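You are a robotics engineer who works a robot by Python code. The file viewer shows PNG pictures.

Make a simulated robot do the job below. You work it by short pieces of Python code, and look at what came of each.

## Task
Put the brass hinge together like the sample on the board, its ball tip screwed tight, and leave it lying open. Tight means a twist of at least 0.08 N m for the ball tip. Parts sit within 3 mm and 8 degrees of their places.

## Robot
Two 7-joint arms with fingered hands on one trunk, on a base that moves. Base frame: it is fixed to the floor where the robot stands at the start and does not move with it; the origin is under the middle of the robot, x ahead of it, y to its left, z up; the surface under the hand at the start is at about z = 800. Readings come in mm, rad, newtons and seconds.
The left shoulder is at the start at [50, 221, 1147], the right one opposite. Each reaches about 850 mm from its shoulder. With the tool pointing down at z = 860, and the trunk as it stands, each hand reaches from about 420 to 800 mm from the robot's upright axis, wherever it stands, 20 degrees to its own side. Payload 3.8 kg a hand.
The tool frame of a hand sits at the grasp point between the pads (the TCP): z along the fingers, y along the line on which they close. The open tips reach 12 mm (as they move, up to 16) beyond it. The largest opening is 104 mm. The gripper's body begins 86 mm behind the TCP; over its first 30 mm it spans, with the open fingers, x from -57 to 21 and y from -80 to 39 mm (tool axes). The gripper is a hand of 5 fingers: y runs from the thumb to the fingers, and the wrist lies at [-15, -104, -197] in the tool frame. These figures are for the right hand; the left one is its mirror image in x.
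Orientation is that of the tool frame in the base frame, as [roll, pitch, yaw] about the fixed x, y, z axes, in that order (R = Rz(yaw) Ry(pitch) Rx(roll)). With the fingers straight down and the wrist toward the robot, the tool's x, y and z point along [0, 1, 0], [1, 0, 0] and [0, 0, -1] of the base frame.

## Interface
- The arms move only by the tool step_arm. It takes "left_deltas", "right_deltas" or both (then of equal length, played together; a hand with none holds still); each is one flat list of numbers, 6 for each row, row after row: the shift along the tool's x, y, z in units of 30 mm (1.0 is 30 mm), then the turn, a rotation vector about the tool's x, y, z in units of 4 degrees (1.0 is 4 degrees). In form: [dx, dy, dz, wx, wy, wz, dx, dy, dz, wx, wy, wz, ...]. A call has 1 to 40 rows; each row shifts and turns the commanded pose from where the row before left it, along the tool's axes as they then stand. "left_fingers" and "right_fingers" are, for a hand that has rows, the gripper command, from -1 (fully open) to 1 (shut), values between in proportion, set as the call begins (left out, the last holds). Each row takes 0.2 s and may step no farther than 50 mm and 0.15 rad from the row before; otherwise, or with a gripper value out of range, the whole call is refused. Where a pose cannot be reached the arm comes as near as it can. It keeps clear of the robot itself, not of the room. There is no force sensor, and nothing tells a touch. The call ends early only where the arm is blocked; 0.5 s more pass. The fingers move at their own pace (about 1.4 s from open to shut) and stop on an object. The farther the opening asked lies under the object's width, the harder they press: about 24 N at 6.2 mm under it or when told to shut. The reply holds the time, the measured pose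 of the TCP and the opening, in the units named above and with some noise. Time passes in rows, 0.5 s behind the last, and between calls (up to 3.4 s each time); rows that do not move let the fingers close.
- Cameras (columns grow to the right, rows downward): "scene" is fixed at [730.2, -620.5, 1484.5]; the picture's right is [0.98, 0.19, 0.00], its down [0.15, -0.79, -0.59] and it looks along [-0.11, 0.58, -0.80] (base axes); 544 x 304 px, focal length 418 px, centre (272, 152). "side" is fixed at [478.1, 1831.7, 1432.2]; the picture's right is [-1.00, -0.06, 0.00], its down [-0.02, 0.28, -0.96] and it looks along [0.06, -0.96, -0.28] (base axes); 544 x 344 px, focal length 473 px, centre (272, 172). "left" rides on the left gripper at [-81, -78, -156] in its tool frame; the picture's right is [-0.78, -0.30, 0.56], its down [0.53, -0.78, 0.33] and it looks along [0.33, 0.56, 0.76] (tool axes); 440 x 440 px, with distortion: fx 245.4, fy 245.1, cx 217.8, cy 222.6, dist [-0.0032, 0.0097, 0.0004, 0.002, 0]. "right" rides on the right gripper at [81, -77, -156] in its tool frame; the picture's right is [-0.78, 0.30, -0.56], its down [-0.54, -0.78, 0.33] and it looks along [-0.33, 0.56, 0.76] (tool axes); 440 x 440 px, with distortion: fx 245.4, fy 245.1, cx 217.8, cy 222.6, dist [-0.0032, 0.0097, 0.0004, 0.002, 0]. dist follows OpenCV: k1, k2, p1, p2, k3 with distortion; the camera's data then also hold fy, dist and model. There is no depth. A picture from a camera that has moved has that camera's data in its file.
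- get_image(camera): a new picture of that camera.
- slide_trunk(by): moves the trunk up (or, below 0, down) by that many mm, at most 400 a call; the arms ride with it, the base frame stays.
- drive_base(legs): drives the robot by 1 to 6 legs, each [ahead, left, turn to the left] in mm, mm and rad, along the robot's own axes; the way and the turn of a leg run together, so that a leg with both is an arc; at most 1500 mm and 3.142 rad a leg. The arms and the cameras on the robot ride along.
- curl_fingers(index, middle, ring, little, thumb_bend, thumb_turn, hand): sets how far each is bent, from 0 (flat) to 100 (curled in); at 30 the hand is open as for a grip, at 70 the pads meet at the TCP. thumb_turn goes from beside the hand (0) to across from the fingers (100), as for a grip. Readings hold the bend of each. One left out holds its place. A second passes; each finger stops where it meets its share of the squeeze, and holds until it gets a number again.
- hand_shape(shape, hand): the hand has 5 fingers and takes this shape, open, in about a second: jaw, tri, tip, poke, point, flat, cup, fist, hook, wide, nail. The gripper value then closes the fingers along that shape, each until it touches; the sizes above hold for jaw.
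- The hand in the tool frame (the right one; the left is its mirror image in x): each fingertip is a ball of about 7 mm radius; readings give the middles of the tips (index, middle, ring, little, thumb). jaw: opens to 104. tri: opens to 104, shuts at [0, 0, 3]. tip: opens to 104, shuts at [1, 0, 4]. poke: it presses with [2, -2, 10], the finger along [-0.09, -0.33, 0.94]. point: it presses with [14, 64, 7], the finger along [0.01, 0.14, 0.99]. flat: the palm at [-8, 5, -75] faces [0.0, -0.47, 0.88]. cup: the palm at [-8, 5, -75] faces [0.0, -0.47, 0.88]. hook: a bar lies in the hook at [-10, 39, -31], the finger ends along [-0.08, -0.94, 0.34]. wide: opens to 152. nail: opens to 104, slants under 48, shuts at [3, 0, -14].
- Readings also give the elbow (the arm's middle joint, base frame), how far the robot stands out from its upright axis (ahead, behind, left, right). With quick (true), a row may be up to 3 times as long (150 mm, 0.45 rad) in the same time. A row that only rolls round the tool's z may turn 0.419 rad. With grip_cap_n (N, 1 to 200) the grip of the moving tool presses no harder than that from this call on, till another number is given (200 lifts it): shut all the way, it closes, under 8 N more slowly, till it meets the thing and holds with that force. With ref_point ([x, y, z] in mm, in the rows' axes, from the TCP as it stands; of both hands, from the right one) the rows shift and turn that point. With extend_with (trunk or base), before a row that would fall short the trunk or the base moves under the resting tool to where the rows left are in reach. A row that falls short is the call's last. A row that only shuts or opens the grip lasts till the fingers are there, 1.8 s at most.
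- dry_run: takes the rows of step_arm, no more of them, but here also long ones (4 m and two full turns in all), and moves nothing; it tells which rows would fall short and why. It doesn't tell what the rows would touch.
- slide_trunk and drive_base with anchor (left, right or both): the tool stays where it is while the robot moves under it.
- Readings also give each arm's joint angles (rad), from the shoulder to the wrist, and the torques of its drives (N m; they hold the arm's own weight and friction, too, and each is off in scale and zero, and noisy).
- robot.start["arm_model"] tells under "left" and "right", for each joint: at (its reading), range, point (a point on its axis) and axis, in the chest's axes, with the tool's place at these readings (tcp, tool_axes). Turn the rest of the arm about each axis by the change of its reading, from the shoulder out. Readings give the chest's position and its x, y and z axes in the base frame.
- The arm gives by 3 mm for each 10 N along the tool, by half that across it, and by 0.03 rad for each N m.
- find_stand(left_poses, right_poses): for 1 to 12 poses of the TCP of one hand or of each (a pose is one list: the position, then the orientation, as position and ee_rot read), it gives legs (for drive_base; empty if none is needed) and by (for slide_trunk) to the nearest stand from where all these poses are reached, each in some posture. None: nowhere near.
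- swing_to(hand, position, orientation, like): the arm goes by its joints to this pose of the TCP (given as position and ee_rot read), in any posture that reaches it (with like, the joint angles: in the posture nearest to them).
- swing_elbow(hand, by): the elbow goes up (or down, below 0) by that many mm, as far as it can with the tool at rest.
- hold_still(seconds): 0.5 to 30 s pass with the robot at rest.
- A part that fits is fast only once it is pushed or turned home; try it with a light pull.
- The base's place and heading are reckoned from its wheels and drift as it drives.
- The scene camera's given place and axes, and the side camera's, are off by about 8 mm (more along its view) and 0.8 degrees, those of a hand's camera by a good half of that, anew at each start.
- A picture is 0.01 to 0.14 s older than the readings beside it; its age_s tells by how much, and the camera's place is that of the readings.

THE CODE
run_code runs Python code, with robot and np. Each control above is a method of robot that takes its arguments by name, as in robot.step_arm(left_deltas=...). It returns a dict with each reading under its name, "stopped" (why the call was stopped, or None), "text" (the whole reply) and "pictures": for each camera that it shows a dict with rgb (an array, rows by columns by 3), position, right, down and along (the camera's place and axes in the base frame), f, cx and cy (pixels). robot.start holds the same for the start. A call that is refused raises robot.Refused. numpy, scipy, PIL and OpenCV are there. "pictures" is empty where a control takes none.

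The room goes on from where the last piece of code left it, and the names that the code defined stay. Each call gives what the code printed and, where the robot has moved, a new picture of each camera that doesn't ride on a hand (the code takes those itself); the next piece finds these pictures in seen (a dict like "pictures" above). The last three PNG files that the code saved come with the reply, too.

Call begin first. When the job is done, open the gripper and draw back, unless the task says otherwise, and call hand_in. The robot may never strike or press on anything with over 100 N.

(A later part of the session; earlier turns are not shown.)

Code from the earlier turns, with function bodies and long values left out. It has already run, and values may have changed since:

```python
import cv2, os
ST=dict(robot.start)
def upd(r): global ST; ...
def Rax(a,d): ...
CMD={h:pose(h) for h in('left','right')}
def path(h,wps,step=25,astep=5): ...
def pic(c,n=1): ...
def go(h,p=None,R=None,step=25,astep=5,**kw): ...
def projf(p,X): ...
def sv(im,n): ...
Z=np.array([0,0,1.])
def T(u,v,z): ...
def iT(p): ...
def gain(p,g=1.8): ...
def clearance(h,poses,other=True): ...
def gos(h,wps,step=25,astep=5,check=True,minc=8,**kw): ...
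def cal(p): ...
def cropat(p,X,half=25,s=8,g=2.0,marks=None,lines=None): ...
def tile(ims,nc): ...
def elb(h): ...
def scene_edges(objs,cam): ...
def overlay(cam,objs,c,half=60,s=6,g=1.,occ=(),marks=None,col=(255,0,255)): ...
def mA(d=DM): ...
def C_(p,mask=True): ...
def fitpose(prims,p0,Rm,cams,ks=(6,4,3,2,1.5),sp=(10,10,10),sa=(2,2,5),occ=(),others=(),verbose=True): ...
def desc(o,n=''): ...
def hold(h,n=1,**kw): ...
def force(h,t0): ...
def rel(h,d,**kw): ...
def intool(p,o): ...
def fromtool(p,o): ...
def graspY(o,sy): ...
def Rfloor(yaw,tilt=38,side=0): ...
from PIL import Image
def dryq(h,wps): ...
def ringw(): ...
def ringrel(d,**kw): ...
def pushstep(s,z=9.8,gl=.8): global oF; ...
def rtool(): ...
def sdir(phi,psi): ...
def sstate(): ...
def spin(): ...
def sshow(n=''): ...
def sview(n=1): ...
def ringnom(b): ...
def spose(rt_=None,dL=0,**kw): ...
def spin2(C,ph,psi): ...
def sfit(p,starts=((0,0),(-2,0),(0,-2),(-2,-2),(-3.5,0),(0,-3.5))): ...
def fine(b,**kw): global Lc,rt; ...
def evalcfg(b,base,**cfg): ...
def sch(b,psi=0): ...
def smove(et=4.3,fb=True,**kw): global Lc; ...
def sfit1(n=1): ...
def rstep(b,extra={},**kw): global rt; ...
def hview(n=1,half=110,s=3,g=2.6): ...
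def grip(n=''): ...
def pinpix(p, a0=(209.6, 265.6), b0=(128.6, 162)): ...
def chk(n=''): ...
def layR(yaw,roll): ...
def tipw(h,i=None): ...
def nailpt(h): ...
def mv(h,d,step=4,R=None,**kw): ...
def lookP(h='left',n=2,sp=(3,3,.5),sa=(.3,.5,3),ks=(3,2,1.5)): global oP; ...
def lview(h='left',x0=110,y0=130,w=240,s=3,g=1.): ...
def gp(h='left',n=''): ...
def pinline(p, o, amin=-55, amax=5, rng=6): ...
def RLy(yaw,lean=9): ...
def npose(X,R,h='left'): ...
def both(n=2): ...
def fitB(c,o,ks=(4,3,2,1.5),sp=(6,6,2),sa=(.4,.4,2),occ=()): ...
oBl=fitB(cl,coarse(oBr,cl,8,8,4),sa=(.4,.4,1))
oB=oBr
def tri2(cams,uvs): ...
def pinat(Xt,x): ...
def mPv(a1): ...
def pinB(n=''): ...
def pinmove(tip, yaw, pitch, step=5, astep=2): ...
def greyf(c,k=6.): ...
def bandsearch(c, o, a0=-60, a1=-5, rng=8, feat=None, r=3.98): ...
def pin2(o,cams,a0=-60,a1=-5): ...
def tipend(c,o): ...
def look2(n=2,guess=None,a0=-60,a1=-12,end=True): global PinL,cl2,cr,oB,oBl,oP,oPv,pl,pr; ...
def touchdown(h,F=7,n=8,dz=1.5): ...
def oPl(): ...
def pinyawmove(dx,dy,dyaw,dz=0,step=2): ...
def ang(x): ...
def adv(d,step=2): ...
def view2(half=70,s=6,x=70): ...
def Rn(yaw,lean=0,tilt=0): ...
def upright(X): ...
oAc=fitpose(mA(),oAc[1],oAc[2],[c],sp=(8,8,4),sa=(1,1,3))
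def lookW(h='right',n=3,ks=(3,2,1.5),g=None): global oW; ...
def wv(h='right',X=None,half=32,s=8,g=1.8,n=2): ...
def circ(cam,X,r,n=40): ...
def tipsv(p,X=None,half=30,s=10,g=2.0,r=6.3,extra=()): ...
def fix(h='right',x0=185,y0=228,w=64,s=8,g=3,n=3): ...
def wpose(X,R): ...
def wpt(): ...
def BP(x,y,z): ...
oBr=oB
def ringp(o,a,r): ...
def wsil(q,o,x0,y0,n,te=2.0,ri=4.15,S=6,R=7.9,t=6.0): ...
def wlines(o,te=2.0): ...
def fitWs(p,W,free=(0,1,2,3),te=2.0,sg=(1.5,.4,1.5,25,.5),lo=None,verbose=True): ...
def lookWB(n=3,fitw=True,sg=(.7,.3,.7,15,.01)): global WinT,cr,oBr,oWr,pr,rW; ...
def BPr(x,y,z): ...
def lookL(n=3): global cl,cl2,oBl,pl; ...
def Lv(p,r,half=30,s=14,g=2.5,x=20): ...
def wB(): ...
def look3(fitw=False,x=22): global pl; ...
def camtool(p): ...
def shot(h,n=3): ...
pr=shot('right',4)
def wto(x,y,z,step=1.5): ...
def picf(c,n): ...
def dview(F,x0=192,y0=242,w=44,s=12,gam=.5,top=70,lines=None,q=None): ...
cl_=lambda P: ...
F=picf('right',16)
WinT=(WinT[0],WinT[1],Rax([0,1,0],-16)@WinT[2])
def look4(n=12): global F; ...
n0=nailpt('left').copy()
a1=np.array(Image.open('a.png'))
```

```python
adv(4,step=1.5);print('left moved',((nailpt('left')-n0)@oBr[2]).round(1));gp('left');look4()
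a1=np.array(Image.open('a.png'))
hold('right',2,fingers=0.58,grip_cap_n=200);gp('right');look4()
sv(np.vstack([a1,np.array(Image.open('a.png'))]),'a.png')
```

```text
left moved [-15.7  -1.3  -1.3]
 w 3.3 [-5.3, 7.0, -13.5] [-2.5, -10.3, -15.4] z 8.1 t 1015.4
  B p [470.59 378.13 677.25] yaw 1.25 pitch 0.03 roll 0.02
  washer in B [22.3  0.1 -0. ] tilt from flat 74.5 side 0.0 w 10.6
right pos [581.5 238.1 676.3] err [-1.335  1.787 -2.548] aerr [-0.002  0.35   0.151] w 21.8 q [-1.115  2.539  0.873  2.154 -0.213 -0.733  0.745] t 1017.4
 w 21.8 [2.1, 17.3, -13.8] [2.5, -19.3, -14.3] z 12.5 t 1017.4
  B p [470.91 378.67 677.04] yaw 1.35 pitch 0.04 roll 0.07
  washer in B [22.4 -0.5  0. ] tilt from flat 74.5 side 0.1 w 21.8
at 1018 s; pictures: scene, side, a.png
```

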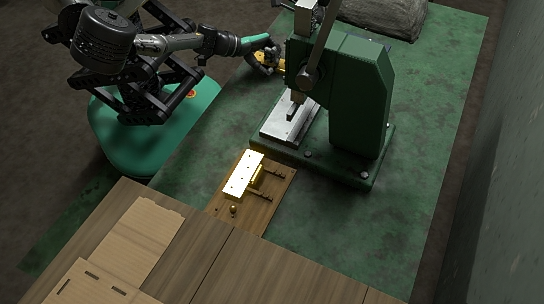

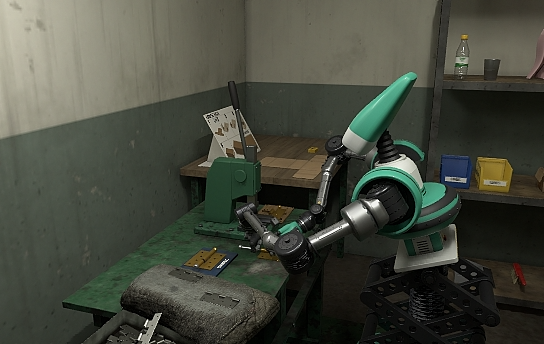

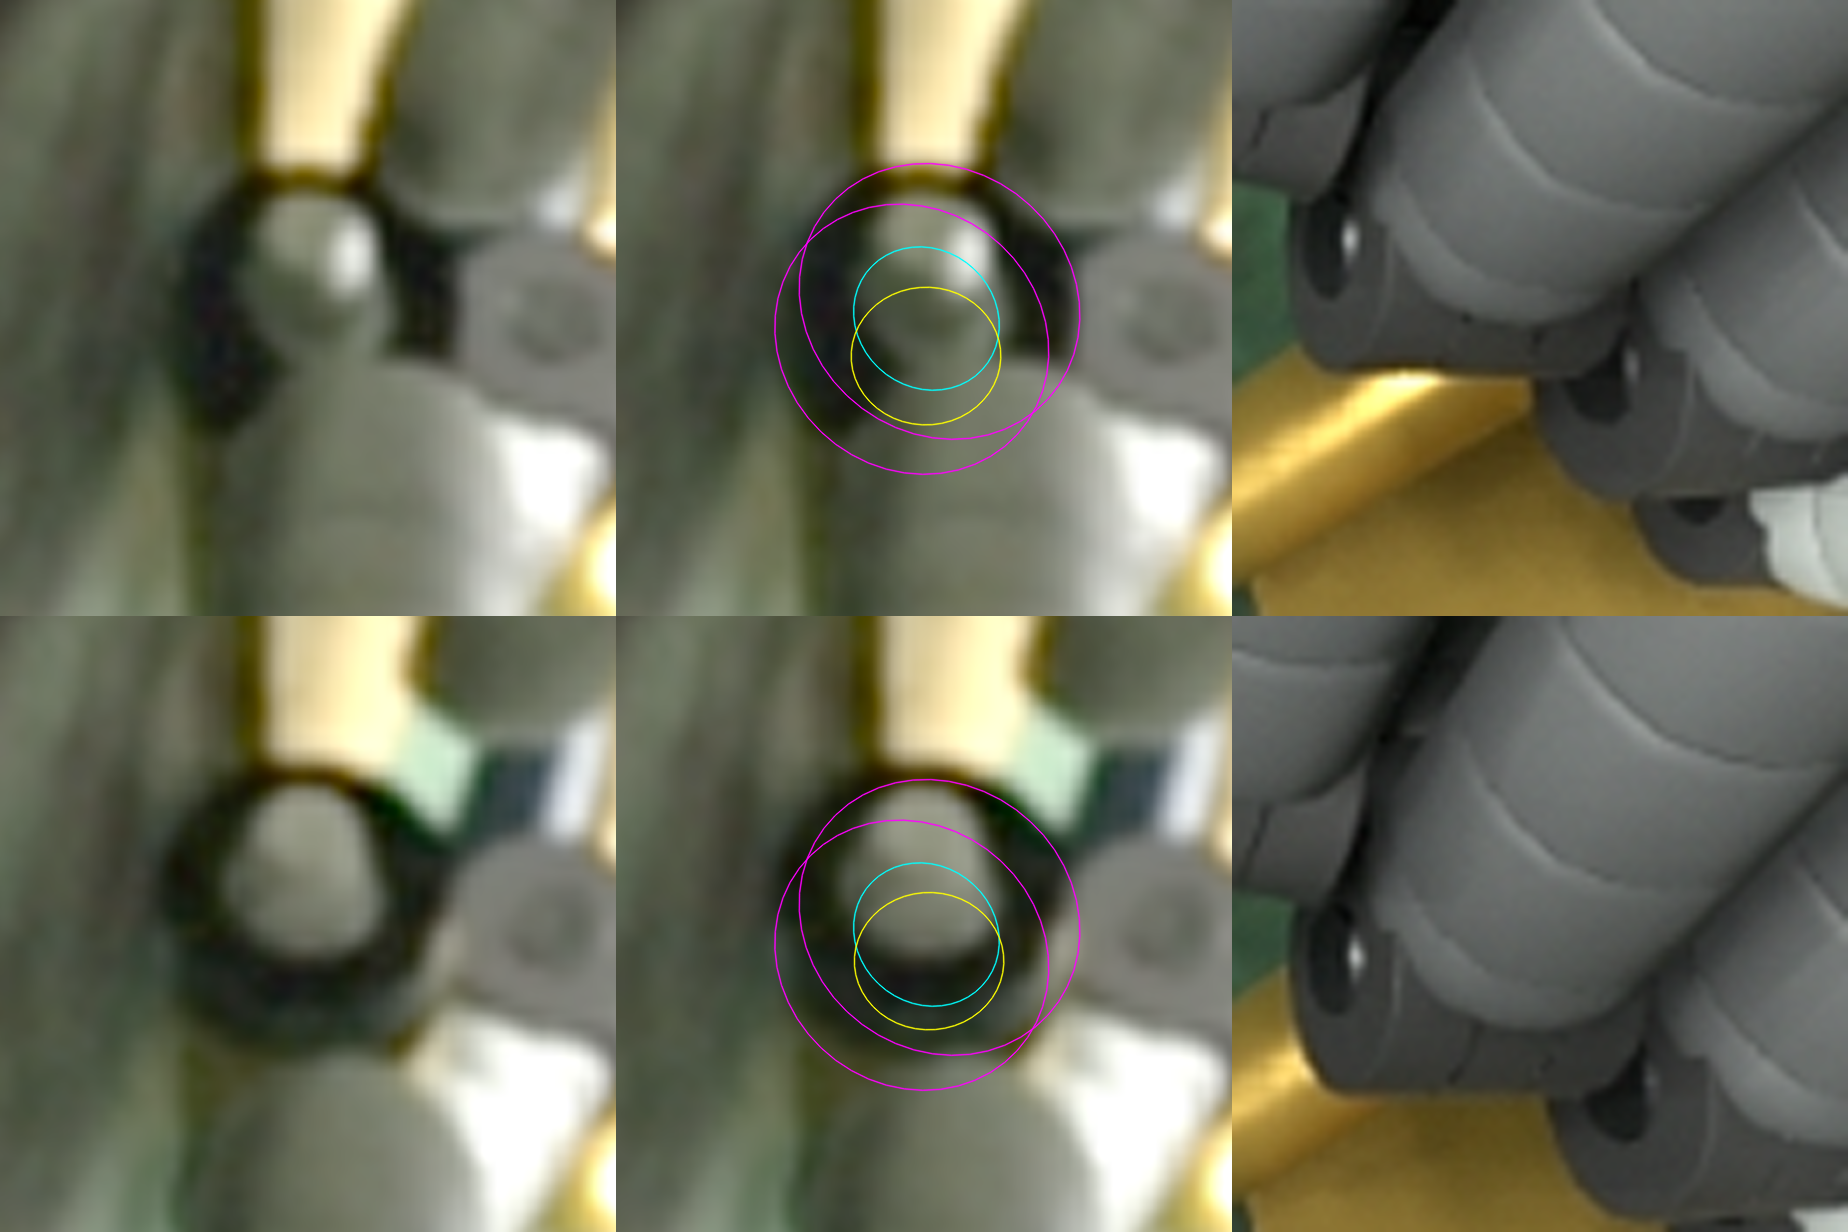

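```python
p_,R_=CMD['right']
gos('right',[(p_-R_[:,2]*6+Z*8,R_),(p_-R_[:,2]*20+Z*28,R_)],step=4,check=False,quiet=True)
way=[(T(470,320,725),Rn(80,35)),(T(475,255,740),Rfloor(45,0))]
print(clearance('right',path('right',way)),dryq('right',way))
gos('right',way,step=15,astep=4,check=False,quiet=True);elb('right')
pl,pr=both(3);cl,cr=C_(pl,False),C_(pr,False)
oBl=fitB(cl,oBl,ks=(5,3,2,1.5),sp=(3,3,1.5),sa=(.3,.3,1));oB=fitB(cr,oB,ks=(5,3,2,1.5),sp=(3,3,1.5),sa=(.3,.3,1));desc(oBl,'L');desc(oB,'R')
def ticks(o,xs,z=0,y0=-10,y1=10): return [np.array([o[1]+o[2]@[x,y0,z],o[1]+o[2]@[x,y1,z]]) for x in xs]
def ringl(o,a,r,col=(255,0,255)): return (cl_(ringp(o,a,r)),col)
sv(tile([cropat(pl,oBl[1]+oBl[2][:,0]*22,28,16,1.5,lines=[ringl(oBl,26.75,7.95),ringl(oBl,20.75,7.9),ringl(oBl,14,2.7,(0,255,255))]),cropat(pl,oBl[1]+oBl[2][:,0]*22,28,16,1.8)],2),'a.png')
sv(tile([overlay(cl,[oBl],oBl[1]+oBl[2][:,0]*20,110,4,1.1),overlay(cr,[oB],oB[1]+oB[2][:,0]*20,73,6,1.5)],2),'b.png')
```

```text
(np.float64(12.6), 'other hand', (np.int64(7), np.int64(1)), 'row', 0) ok
right shoulder [ 80. 149. 981.] elbow [ 247.  -59. 1104.] wrist [411. 172. 934.] arm clearance (129.1, 'phead')
L p [471.39 379.75 677.66] yaw 0.60 pitch -0.04 roll 0.34
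R p [469.71 379.28 676.55] yaw 0.87 pitch 0.17 roll 0.82
at 1026 s; pictures: scene, side, a.png, b.png
```

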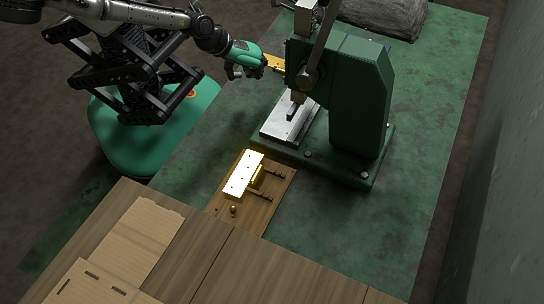

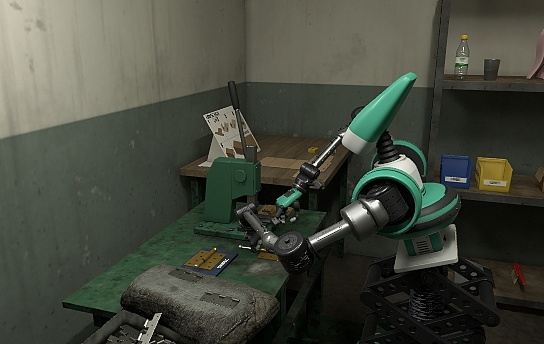

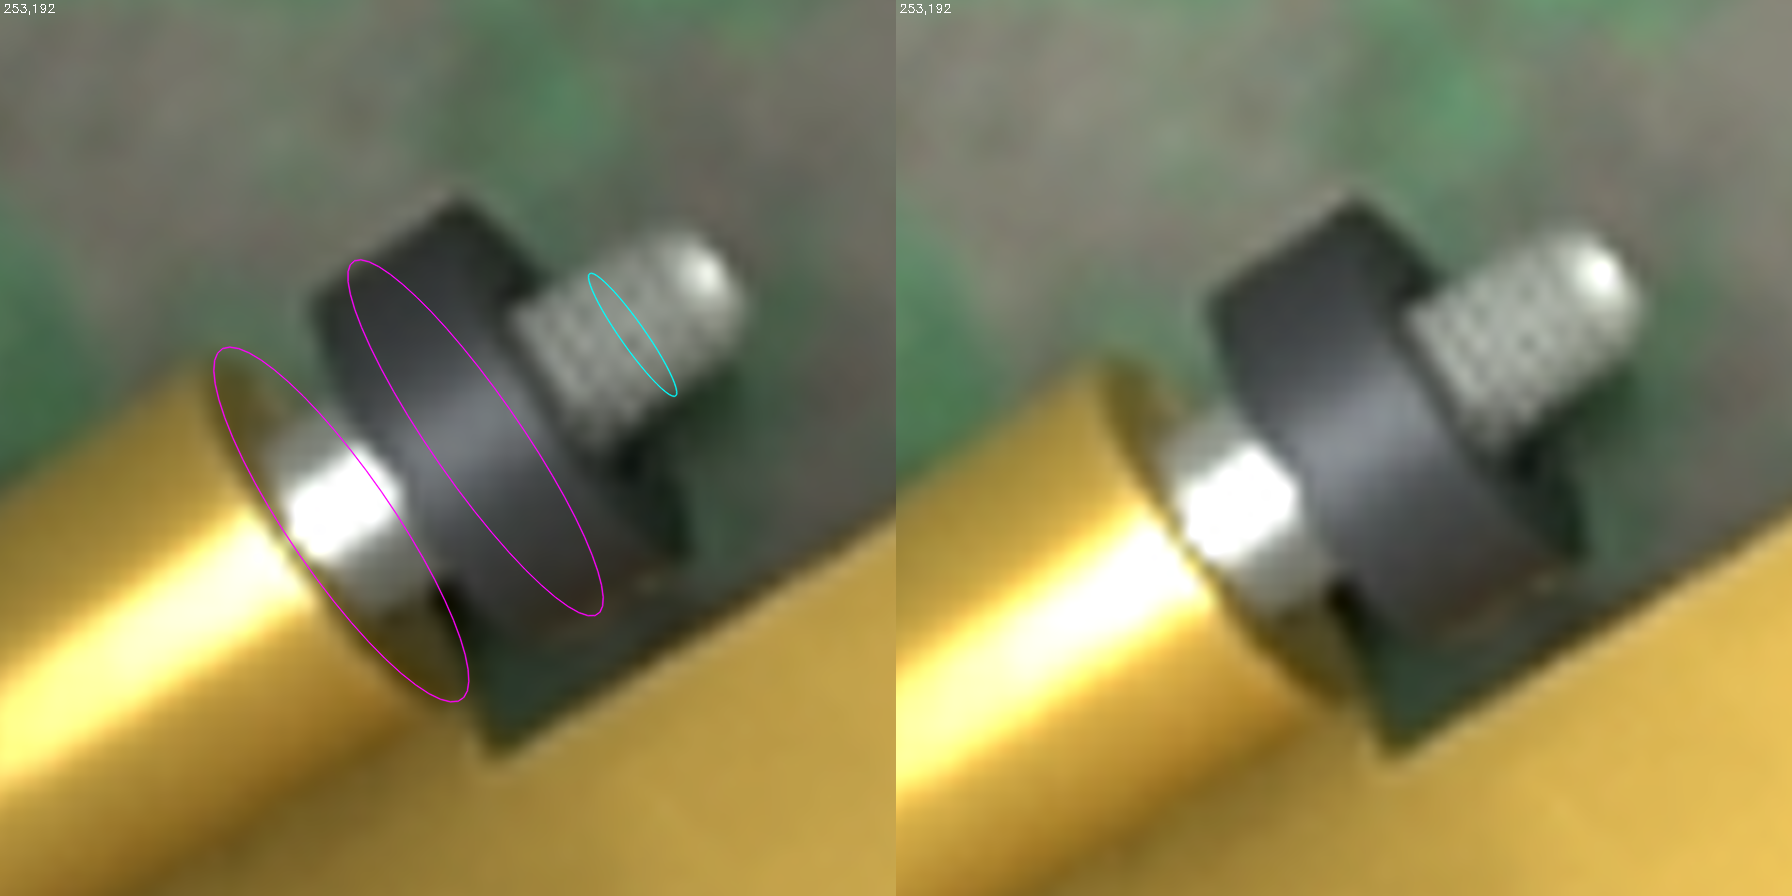

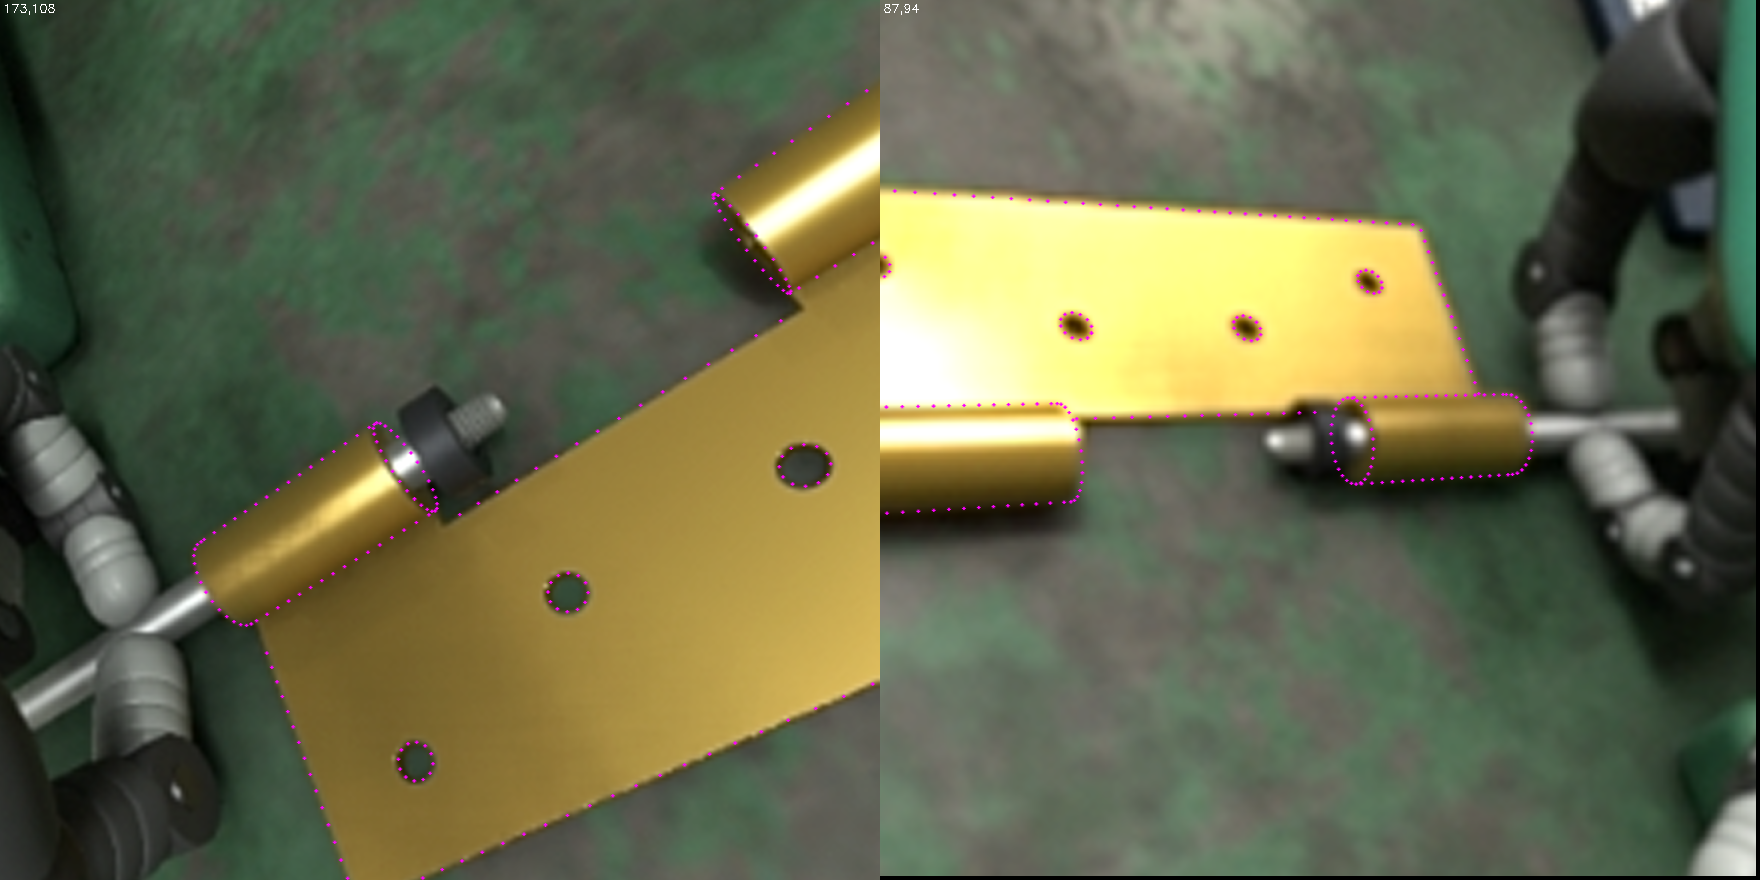

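```python
import linecache
ks=[k for k in linecache.cache.keys() if not k.startswith('/')]
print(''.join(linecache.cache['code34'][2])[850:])
desc(oAc,'A')
pA=oAc[1]+oAc[2][:,0]*-2.9
Rg=graspY(oAc,-1);print(iT(Rg[:,1]))
pre=[(T(480,120,770),Rfloor(60,0)),(pA+Z*60,Rg),(pA+Z*3,Rg),(pA+Z*70,Rg)]
print(dryq('right',pre),clearance('right',path('right',pre)))
for uv in [(480,40),(470,120),(470,200)]:
    for yw in (110,125,140,155,170):
        w2=pre+[(T(uv[0],uv[1],760),Rfloor(93,0)),(T(uv[0],uv[1],735),Rfloor(yw,0)),(T(uv[0],uv[1],678),Rfloor(yw,0))]
        print(uv,yw,dryq('right',w2),clearance('right',w2[-2:])[:2])
    for yw in (-30,-45,-60,-75):
        w2=[(T(uv[0],uv[1],740),Rfloor(0,0)),(T(uv[0],uv[1],735),Rfloor(yw,0)),(T(uv[0],uv[1],678),Rfloor(yw,0))]
        print(uv,yw,dryq('right',w2),clearance('right',w2[-2:])[:2])
```

```text
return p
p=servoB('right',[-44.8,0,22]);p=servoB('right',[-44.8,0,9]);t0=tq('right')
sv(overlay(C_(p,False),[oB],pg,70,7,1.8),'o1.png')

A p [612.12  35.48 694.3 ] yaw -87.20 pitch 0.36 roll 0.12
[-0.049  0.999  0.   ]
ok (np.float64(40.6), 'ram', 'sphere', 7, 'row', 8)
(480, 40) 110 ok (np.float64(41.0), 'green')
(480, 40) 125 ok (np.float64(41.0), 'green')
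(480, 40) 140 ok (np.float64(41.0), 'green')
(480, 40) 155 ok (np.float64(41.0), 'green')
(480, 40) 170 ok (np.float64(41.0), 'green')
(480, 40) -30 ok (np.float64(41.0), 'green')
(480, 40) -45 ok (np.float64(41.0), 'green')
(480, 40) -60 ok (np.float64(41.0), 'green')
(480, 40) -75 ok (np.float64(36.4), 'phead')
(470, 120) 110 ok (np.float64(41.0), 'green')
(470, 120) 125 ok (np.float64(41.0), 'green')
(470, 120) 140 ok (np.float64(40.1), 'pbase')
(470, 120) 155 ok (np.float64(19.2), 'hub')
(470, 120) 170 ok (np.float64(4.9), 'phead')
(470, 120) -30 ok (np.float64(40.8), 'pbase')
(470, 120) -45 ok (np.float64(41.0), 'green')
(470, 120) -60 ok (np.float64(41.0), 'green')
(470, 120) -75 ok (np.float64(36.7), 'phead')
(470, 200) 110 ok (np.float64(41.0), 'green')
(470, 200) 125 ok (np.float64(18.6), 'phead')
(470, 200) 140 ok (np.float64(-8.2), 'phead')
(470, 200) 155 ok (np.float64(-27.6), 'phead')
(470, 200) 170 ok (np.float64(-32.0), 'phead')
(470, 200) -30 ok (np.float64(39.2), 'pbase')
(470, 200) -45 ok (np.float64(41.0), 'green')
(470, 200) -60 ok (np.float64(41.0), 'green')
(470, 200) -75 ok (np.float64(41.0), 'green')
at 1026 s; pictures: scene, side
```

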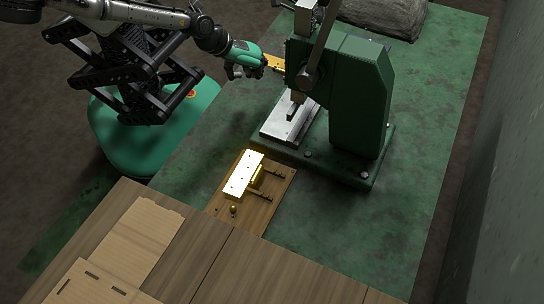

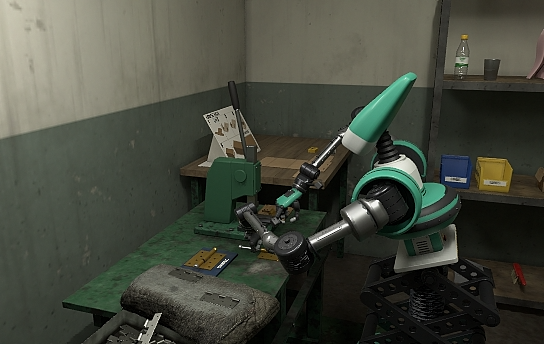

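```python
upd(robot.hand_shape(shape='tip',hand='right'))
gos('right',[(T(480,120,770),Rfloor(60,0)),(pA+Z*45,Rg)],step=20,astep=4,fingers=-0.2,quiet=True);elb('right');gp('right')
p=shot('right',3);c=C_(p,False)
oAc=fitpose(mA(),oAc[1],oAc[2],[c],ks=(8,6,4,3,2,1.5),sp=(6,6,2),sa=(.5,.5,2));desc(oAc,'A')
sv(tile([cv2.resize(gain(p,1.6)['rgb'],None,fx=2,fy=2),overlay(c,[oAc],oAc[1],88,5,1.6)],2),'a.png')
```

```text
right shoulder [ 80. 149. 981.] elbow [ 314.  -27. 1004.] wrist [634. -63. 933.] arm clearance (94.6, 'wood')
 w 62.9 [-0.6, 37.7, 4.6] [0.1, -39.2, 2.4] z 81.1 t 1030.3
fit n 208 med 0.2 inl 0.86 x [ 2.792 -2.567  2.083  0.35   0.164  0.212] sd [0.09  0.096 0.298 0.207 0.234 0.106]
A p [614.91  32.91 696.38] yaw -86.99 pitch 0.01 roll -0.02
at 1031 s; pictures: scene, side, a.png
```

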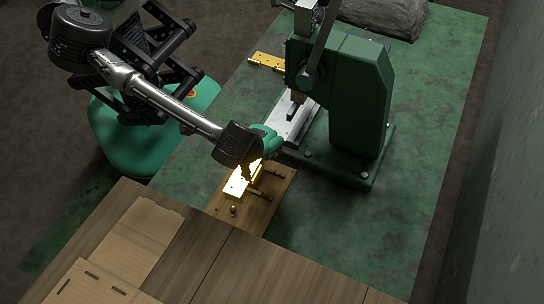

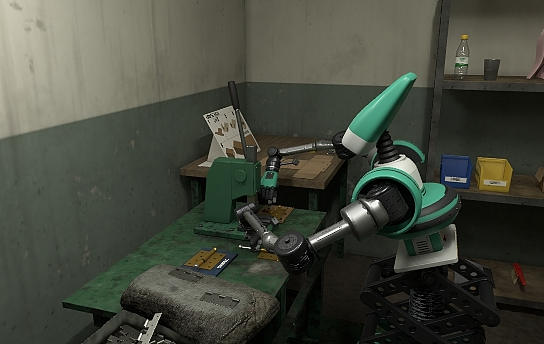

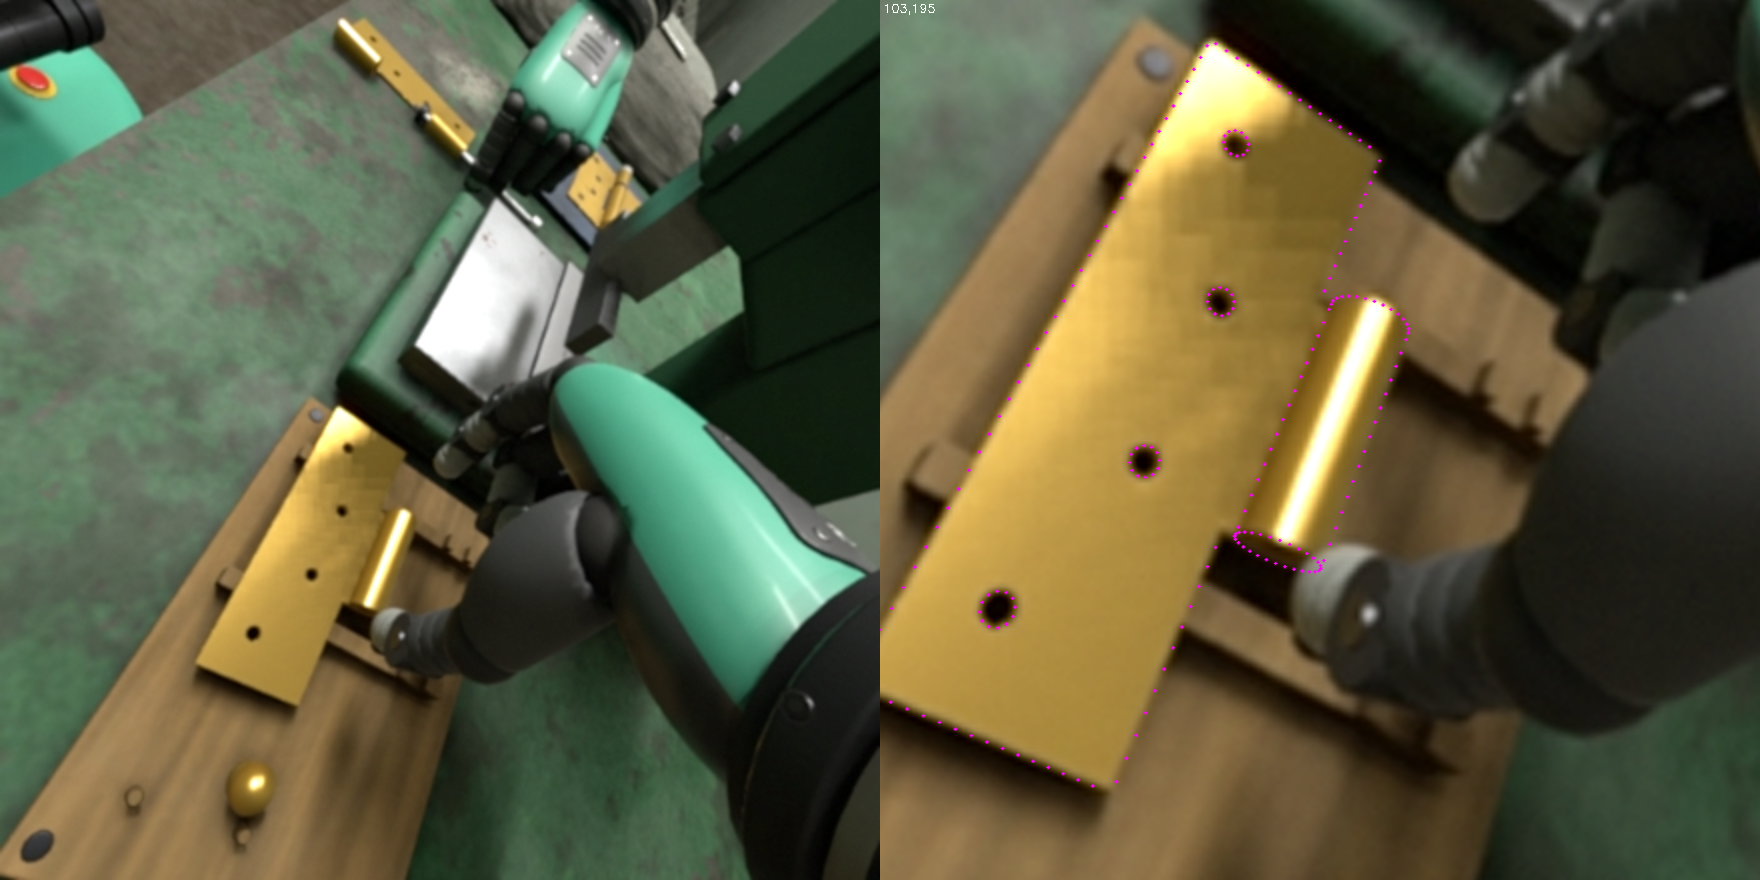

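```python
def seeA(h='right',n=2,ks=(3,2,1.5),sa=(.4,.4,2),sp=(4,4,3),guess=None,pr_=True):
    global oAc,pA_
    p=shot(h,n);o=guess or oAc;oAc=fitpose(mA(),o[1],o[2],[C_(p,True)],ks=ks,sp=sp,sa=sa,verbose=False);pA_=p
    if pr_:
        T_=p['tp']+p['tips']@p['tR'].T
        desc(oAc,'  A');print('  tcp in A',((p['tp']-oAc[1])@oAc[2]).round(1),'tips',((T_[[0,4]]-oAc[1])@oAc[2]).round(1).tolist(),'w',ST[h+'_width'])
    return p
def servoA(h,target,n=3,tol=.7,step=4,R=None):
    for i in range(n):
        p=seeA(h);e=oAc[1]+oAc[2]@np.array(target,float)-p['tp']
        if np.abs(e).max()<tol or i==n-1: break
        go(h,CMD[h][0]+e*(1 if np.linalg.norm(e)>4 else .8),R,step=step,check=False,quiet=True)
    return p
Rg=graspY(oAc,-1)
p=servoA('right',[-3.5,0,24],n=2,R=Rg);p=servoA('right',[-3.5,0,9],n=3);t0=np.array(ST['right_joint torques'])
sv(overlay(C_(p,False),[oAc],oAc[1],70,7,1.8),'a.png')
```

```text
A p [614.9   32.96 696.42] yaw -86.95 pitch -0.15 roll -0.10
  tcp in A [-6.5 -3.4 39.9] tips [[-44.2, -2.9, 35.2], [32.7, -3.5, 37.7]] w 62.9
  A p [614.66  32.27 697.48] yaw -86.97 pitch -0.28 roll -0.17
  tcp in A [-4.5  0.5 24.3] tips [[-42.2, 1.1, 19.5], [34.7, 0.4, 22.1]] w 62.9
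  A p [614.59  32.32 697.42] yaw -86.93 pitch -0.35 roll -0.21
  tcp in A [-4.5  0.5 24.4] tips [[-42.1, 1.1, 19.5], [34.7, 0.4, 22.2]] w 62.9
  A p [615.74  31.85 696.51] yaw -86.90 pitch -0.40 roll -0.23
  tcp in A [-3.4 -0.5  9.3] tips [[-41.0, 0.1, 4.4], [35.8, -0.6, 7.2]] w 62.9
at 1035 s; pictures: scene, side, a.png
```

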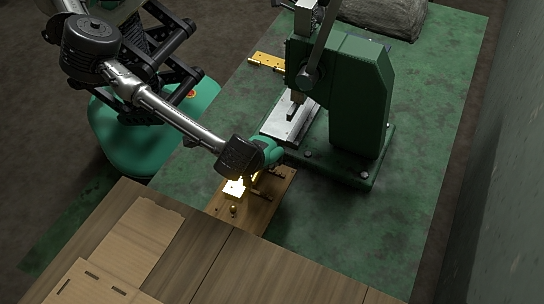

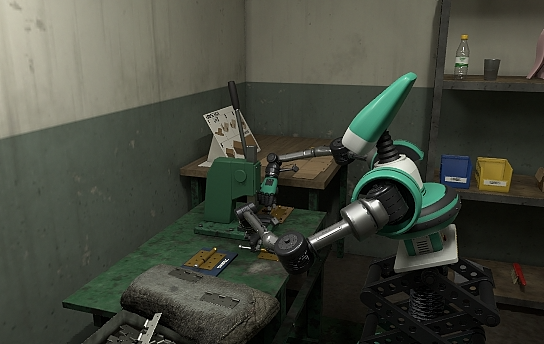

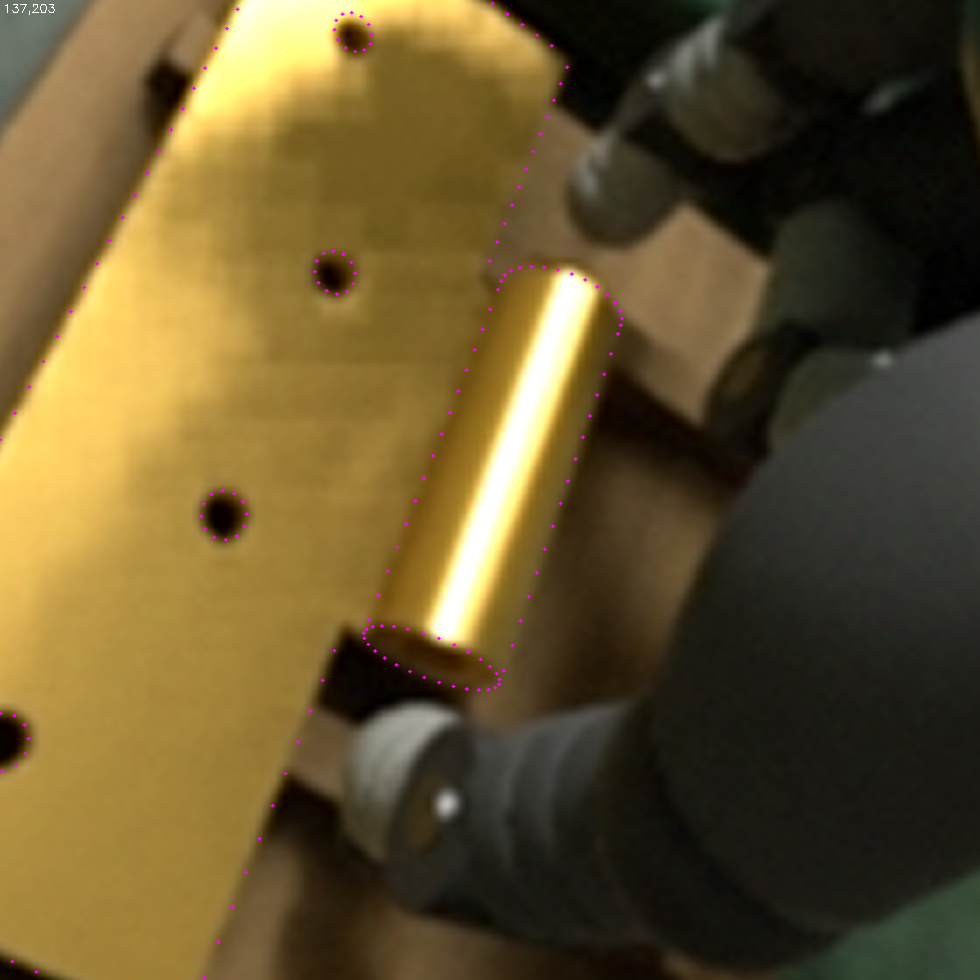

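```python
mv('right',-Z*4,step=2);p=seeA();print(force('right',t0).round(1))
for i in range(3):
    if force('right',t0)[2]>2.5 or ((p['tp']-oAc[1])@oAc[2])[2]<4.0: break
    mv('right',-Z*1.2,step=2);p=seeA();print(force('right',t0).round(1))
hold('right',1,fingers=1,grip_cap_n=6,quiet=True);hold('right',4,quiet=True);p=seeA()
im1=overlay(C_(p,False),[oAc],oAc[1],60,7,1.8)
hold('right',4,fingers=1,grip_cap_n=200,quiet=True);p=seeA();gA=intool(p,oAc)
sv(tile([im1,overlay(C_(p,False),[oAc],oAc[1],60,7,1.8)],2),'a.png')
```

```text
A p [615.05  32.52 696.47] yaw -86.93 pitch -0.41 roll -0.23
  tcp in A [-3.1 -0.1  6. ] tips [[-40.8, 0.5, 1.0], [36.1, -0.2, 3.9]] w 62.9
[ 0.   0.1 -0.1]
  A p [614.55  33.01 696.19] yaw -86.81 pitch -0.41 roll -0.22
  tcp in A [-3.3 -0.4  4.5] tips [[-41.0, 0.2, -0.4], [35.9, -0.6, 2.5]] w 62.9
[ 0.1  0.1 -0. ]
  A p [615.16  32.13 696.49] yaw -86.88 pitch -0.43 roll -0.23
  tcp in A [-2.6 -0.8  3.3] tips [[-40.3, -0.2, -1.6], [36.6, -1.0, 1.3]] w 62.9
[ 0.1  0.1 -0.1]
  A p [614.77  30.34 696.21] yaw -86.71 pitch -0.45 roll -0.25
  tcp in A [-4.5 -0.3  3.4] tips [[-30.8, 0.3, -0.7], [25.7, -0.3, 0.5]] w 38.7
  A p [615.14  31.31 697.22] yaw -86.24 pitch -0.11 roll -0.06
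  tcp in A [-4.1 -0.6  3.2] tips [[-29.1, -0.2, -0.9], [24.3, -1.4, 0.5]] w 37.8
at 1044 s; pictures: scene, side, a.png
```

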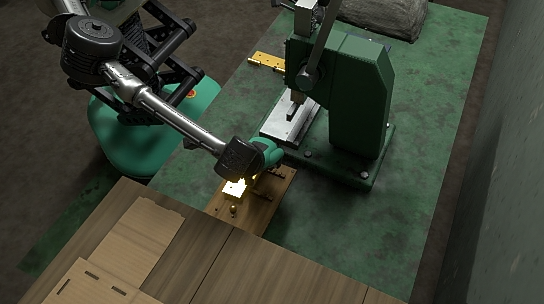

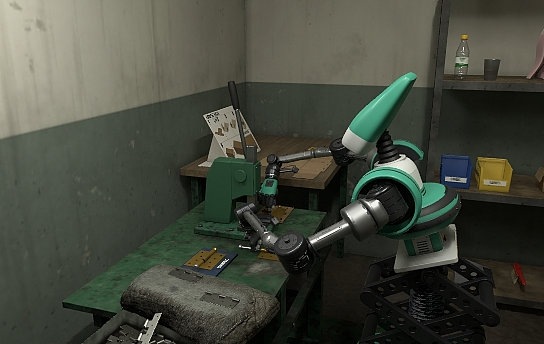

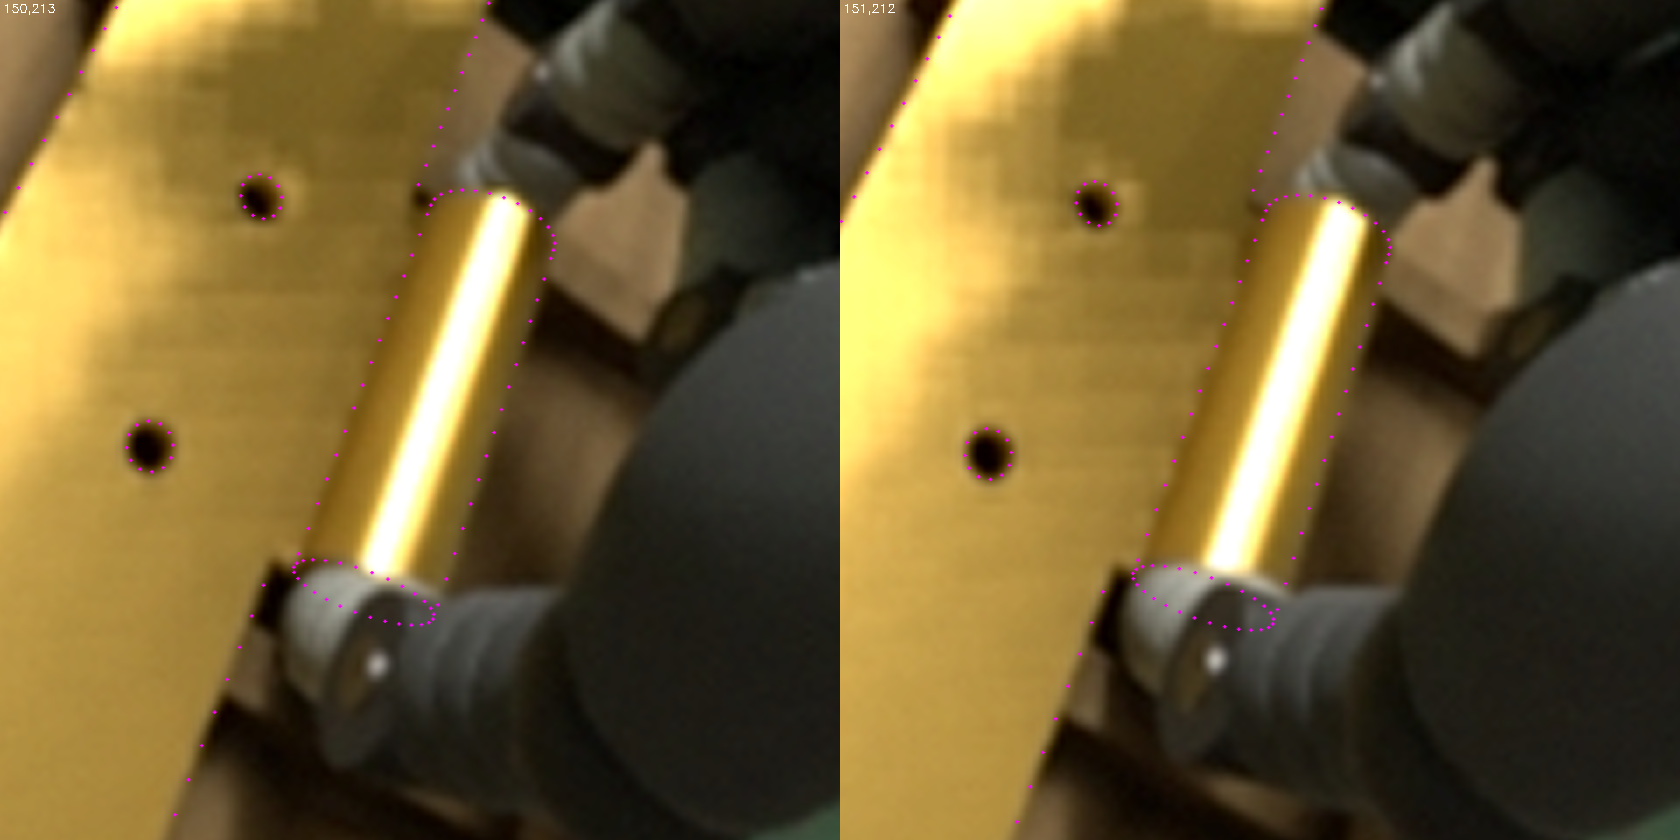

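```python
def trackA(h,p_old,ks=(6,4,3,2,1.5),rolls=np.arange(-5,32,2.5)):
    global oAc
    p=shot(h,2);o=fromtool(p,intool(p_old,oAc));c=C_(p,True);best=None
    g=cv2.GaussianBlur(np.sqrt(c['rgb'].astype(np.float32)/255+.01),(0,0),1.5);G=np.sqrt((cv2.Sobel(g,cv2.CV_32F,1,0)**2+cv2.Sobel(g,cv2.CV_32F,0,1)**2).sum(2))/8
    for r in rolls:
        oo=(o[0],o[1],o[2]@Rax([1,0,0],r) if r else o[2]);uv=np.clip(np.round(projf(c,scene_edges([oo],c)[0])).astype(int),0,439);s=np.minimum(G[uv[:,1],uv[:,0]],.04).mean()
        if best is None or s>best[0]: best=(s,oo)
    o=best[1];oAc=fitpose(mA(),o[1],o[2],[c],ks=ks,sp=(2,2,2),sa=(4,4,4),verbose=False);desc(oAc,'  A');print('  tcp in A',((p['tp']-oAc[1])@oAc[2]).round(1),'w',ST[h+'_width']);return p
ims=[]
for dz in (12,12,15,16):
    rel('right',[-3,0,dz],step=2,quiet=True);p=trackA('right',p);ims.append(overlay(C_(p,False),[oAc],oAc[1],78,3,1.8))
    if ST['right_width']<33: break
sv(tile(ims,4),'a.png')
```

```text
A p [608.64  28.55 709.03] yaw -94.94 pitch 1.04 roll 10.55
  tcp in A [-5.4  2.   3.1] w 32.2
at 1047 s; pictures: scene, side, a.png
```

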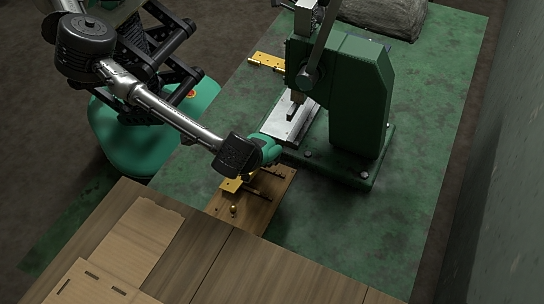

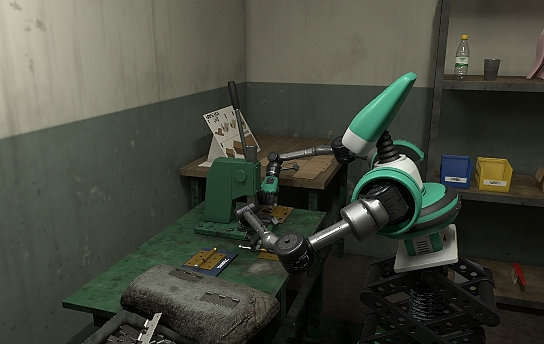

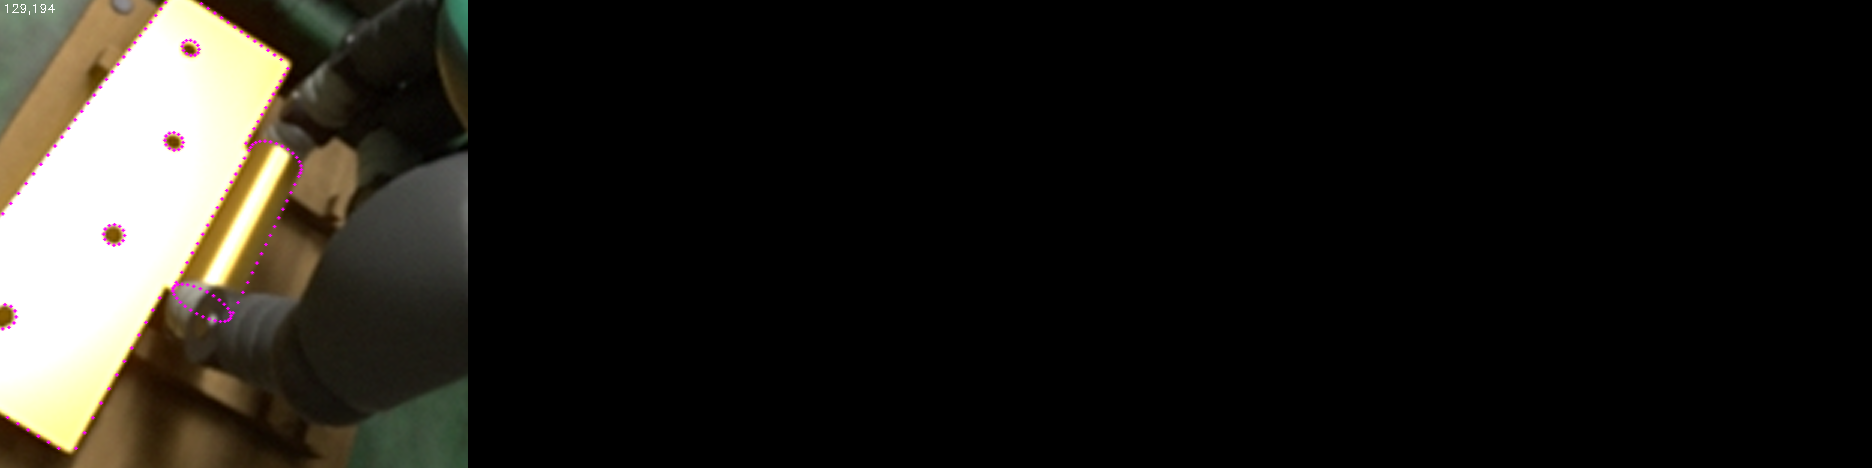

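```python
for k in range(3):
    upd(robot.hold_still(seconds=1));print(ST['right_width'],ST['right_fingertips'][0],ST['right_fingertips'][4],ST['right_bend'])
p=seeA(sa=(3,3,3))
sv(tile([tipsv(p,half=50,s=9,g=2.0),cropat(p,p['tp'],50,9,2.5)],2),'a.png')
pl=shot('left',3);sv(cropat(pl,p['tp'],30,12,1.8),'b.png')
```

```text
35.9 [6.7, 22.3, 4.3] [7.1, -26.2, 3.3] [57.0, 100.0, 100.0, 100.0, 55.0, 97.0]
32.4 [-0.8, 22.9, 5.2] [7.1, -26.2, 3.3] [57.0, 100.0, 100.0, 100.0, 55.0, 97.0]
32.5 [-1.0, 24.1, 3.2] [1.3, -25.5, 4.0] [57.0, 100.0, 100.0, 100.0, 55.0, 100.0]
  A p [607.97  28.28 708.25] yaw -93.84 pitch 1.54 roll 12.35
  tcp in A [-5.8  3.1  3.7] tips [[-29.9, -0.4, 1.1], [19.9, 3.5, 0.4]] w 32.5
at 1051 s; pictures: scene, side, a.png, b.png
```

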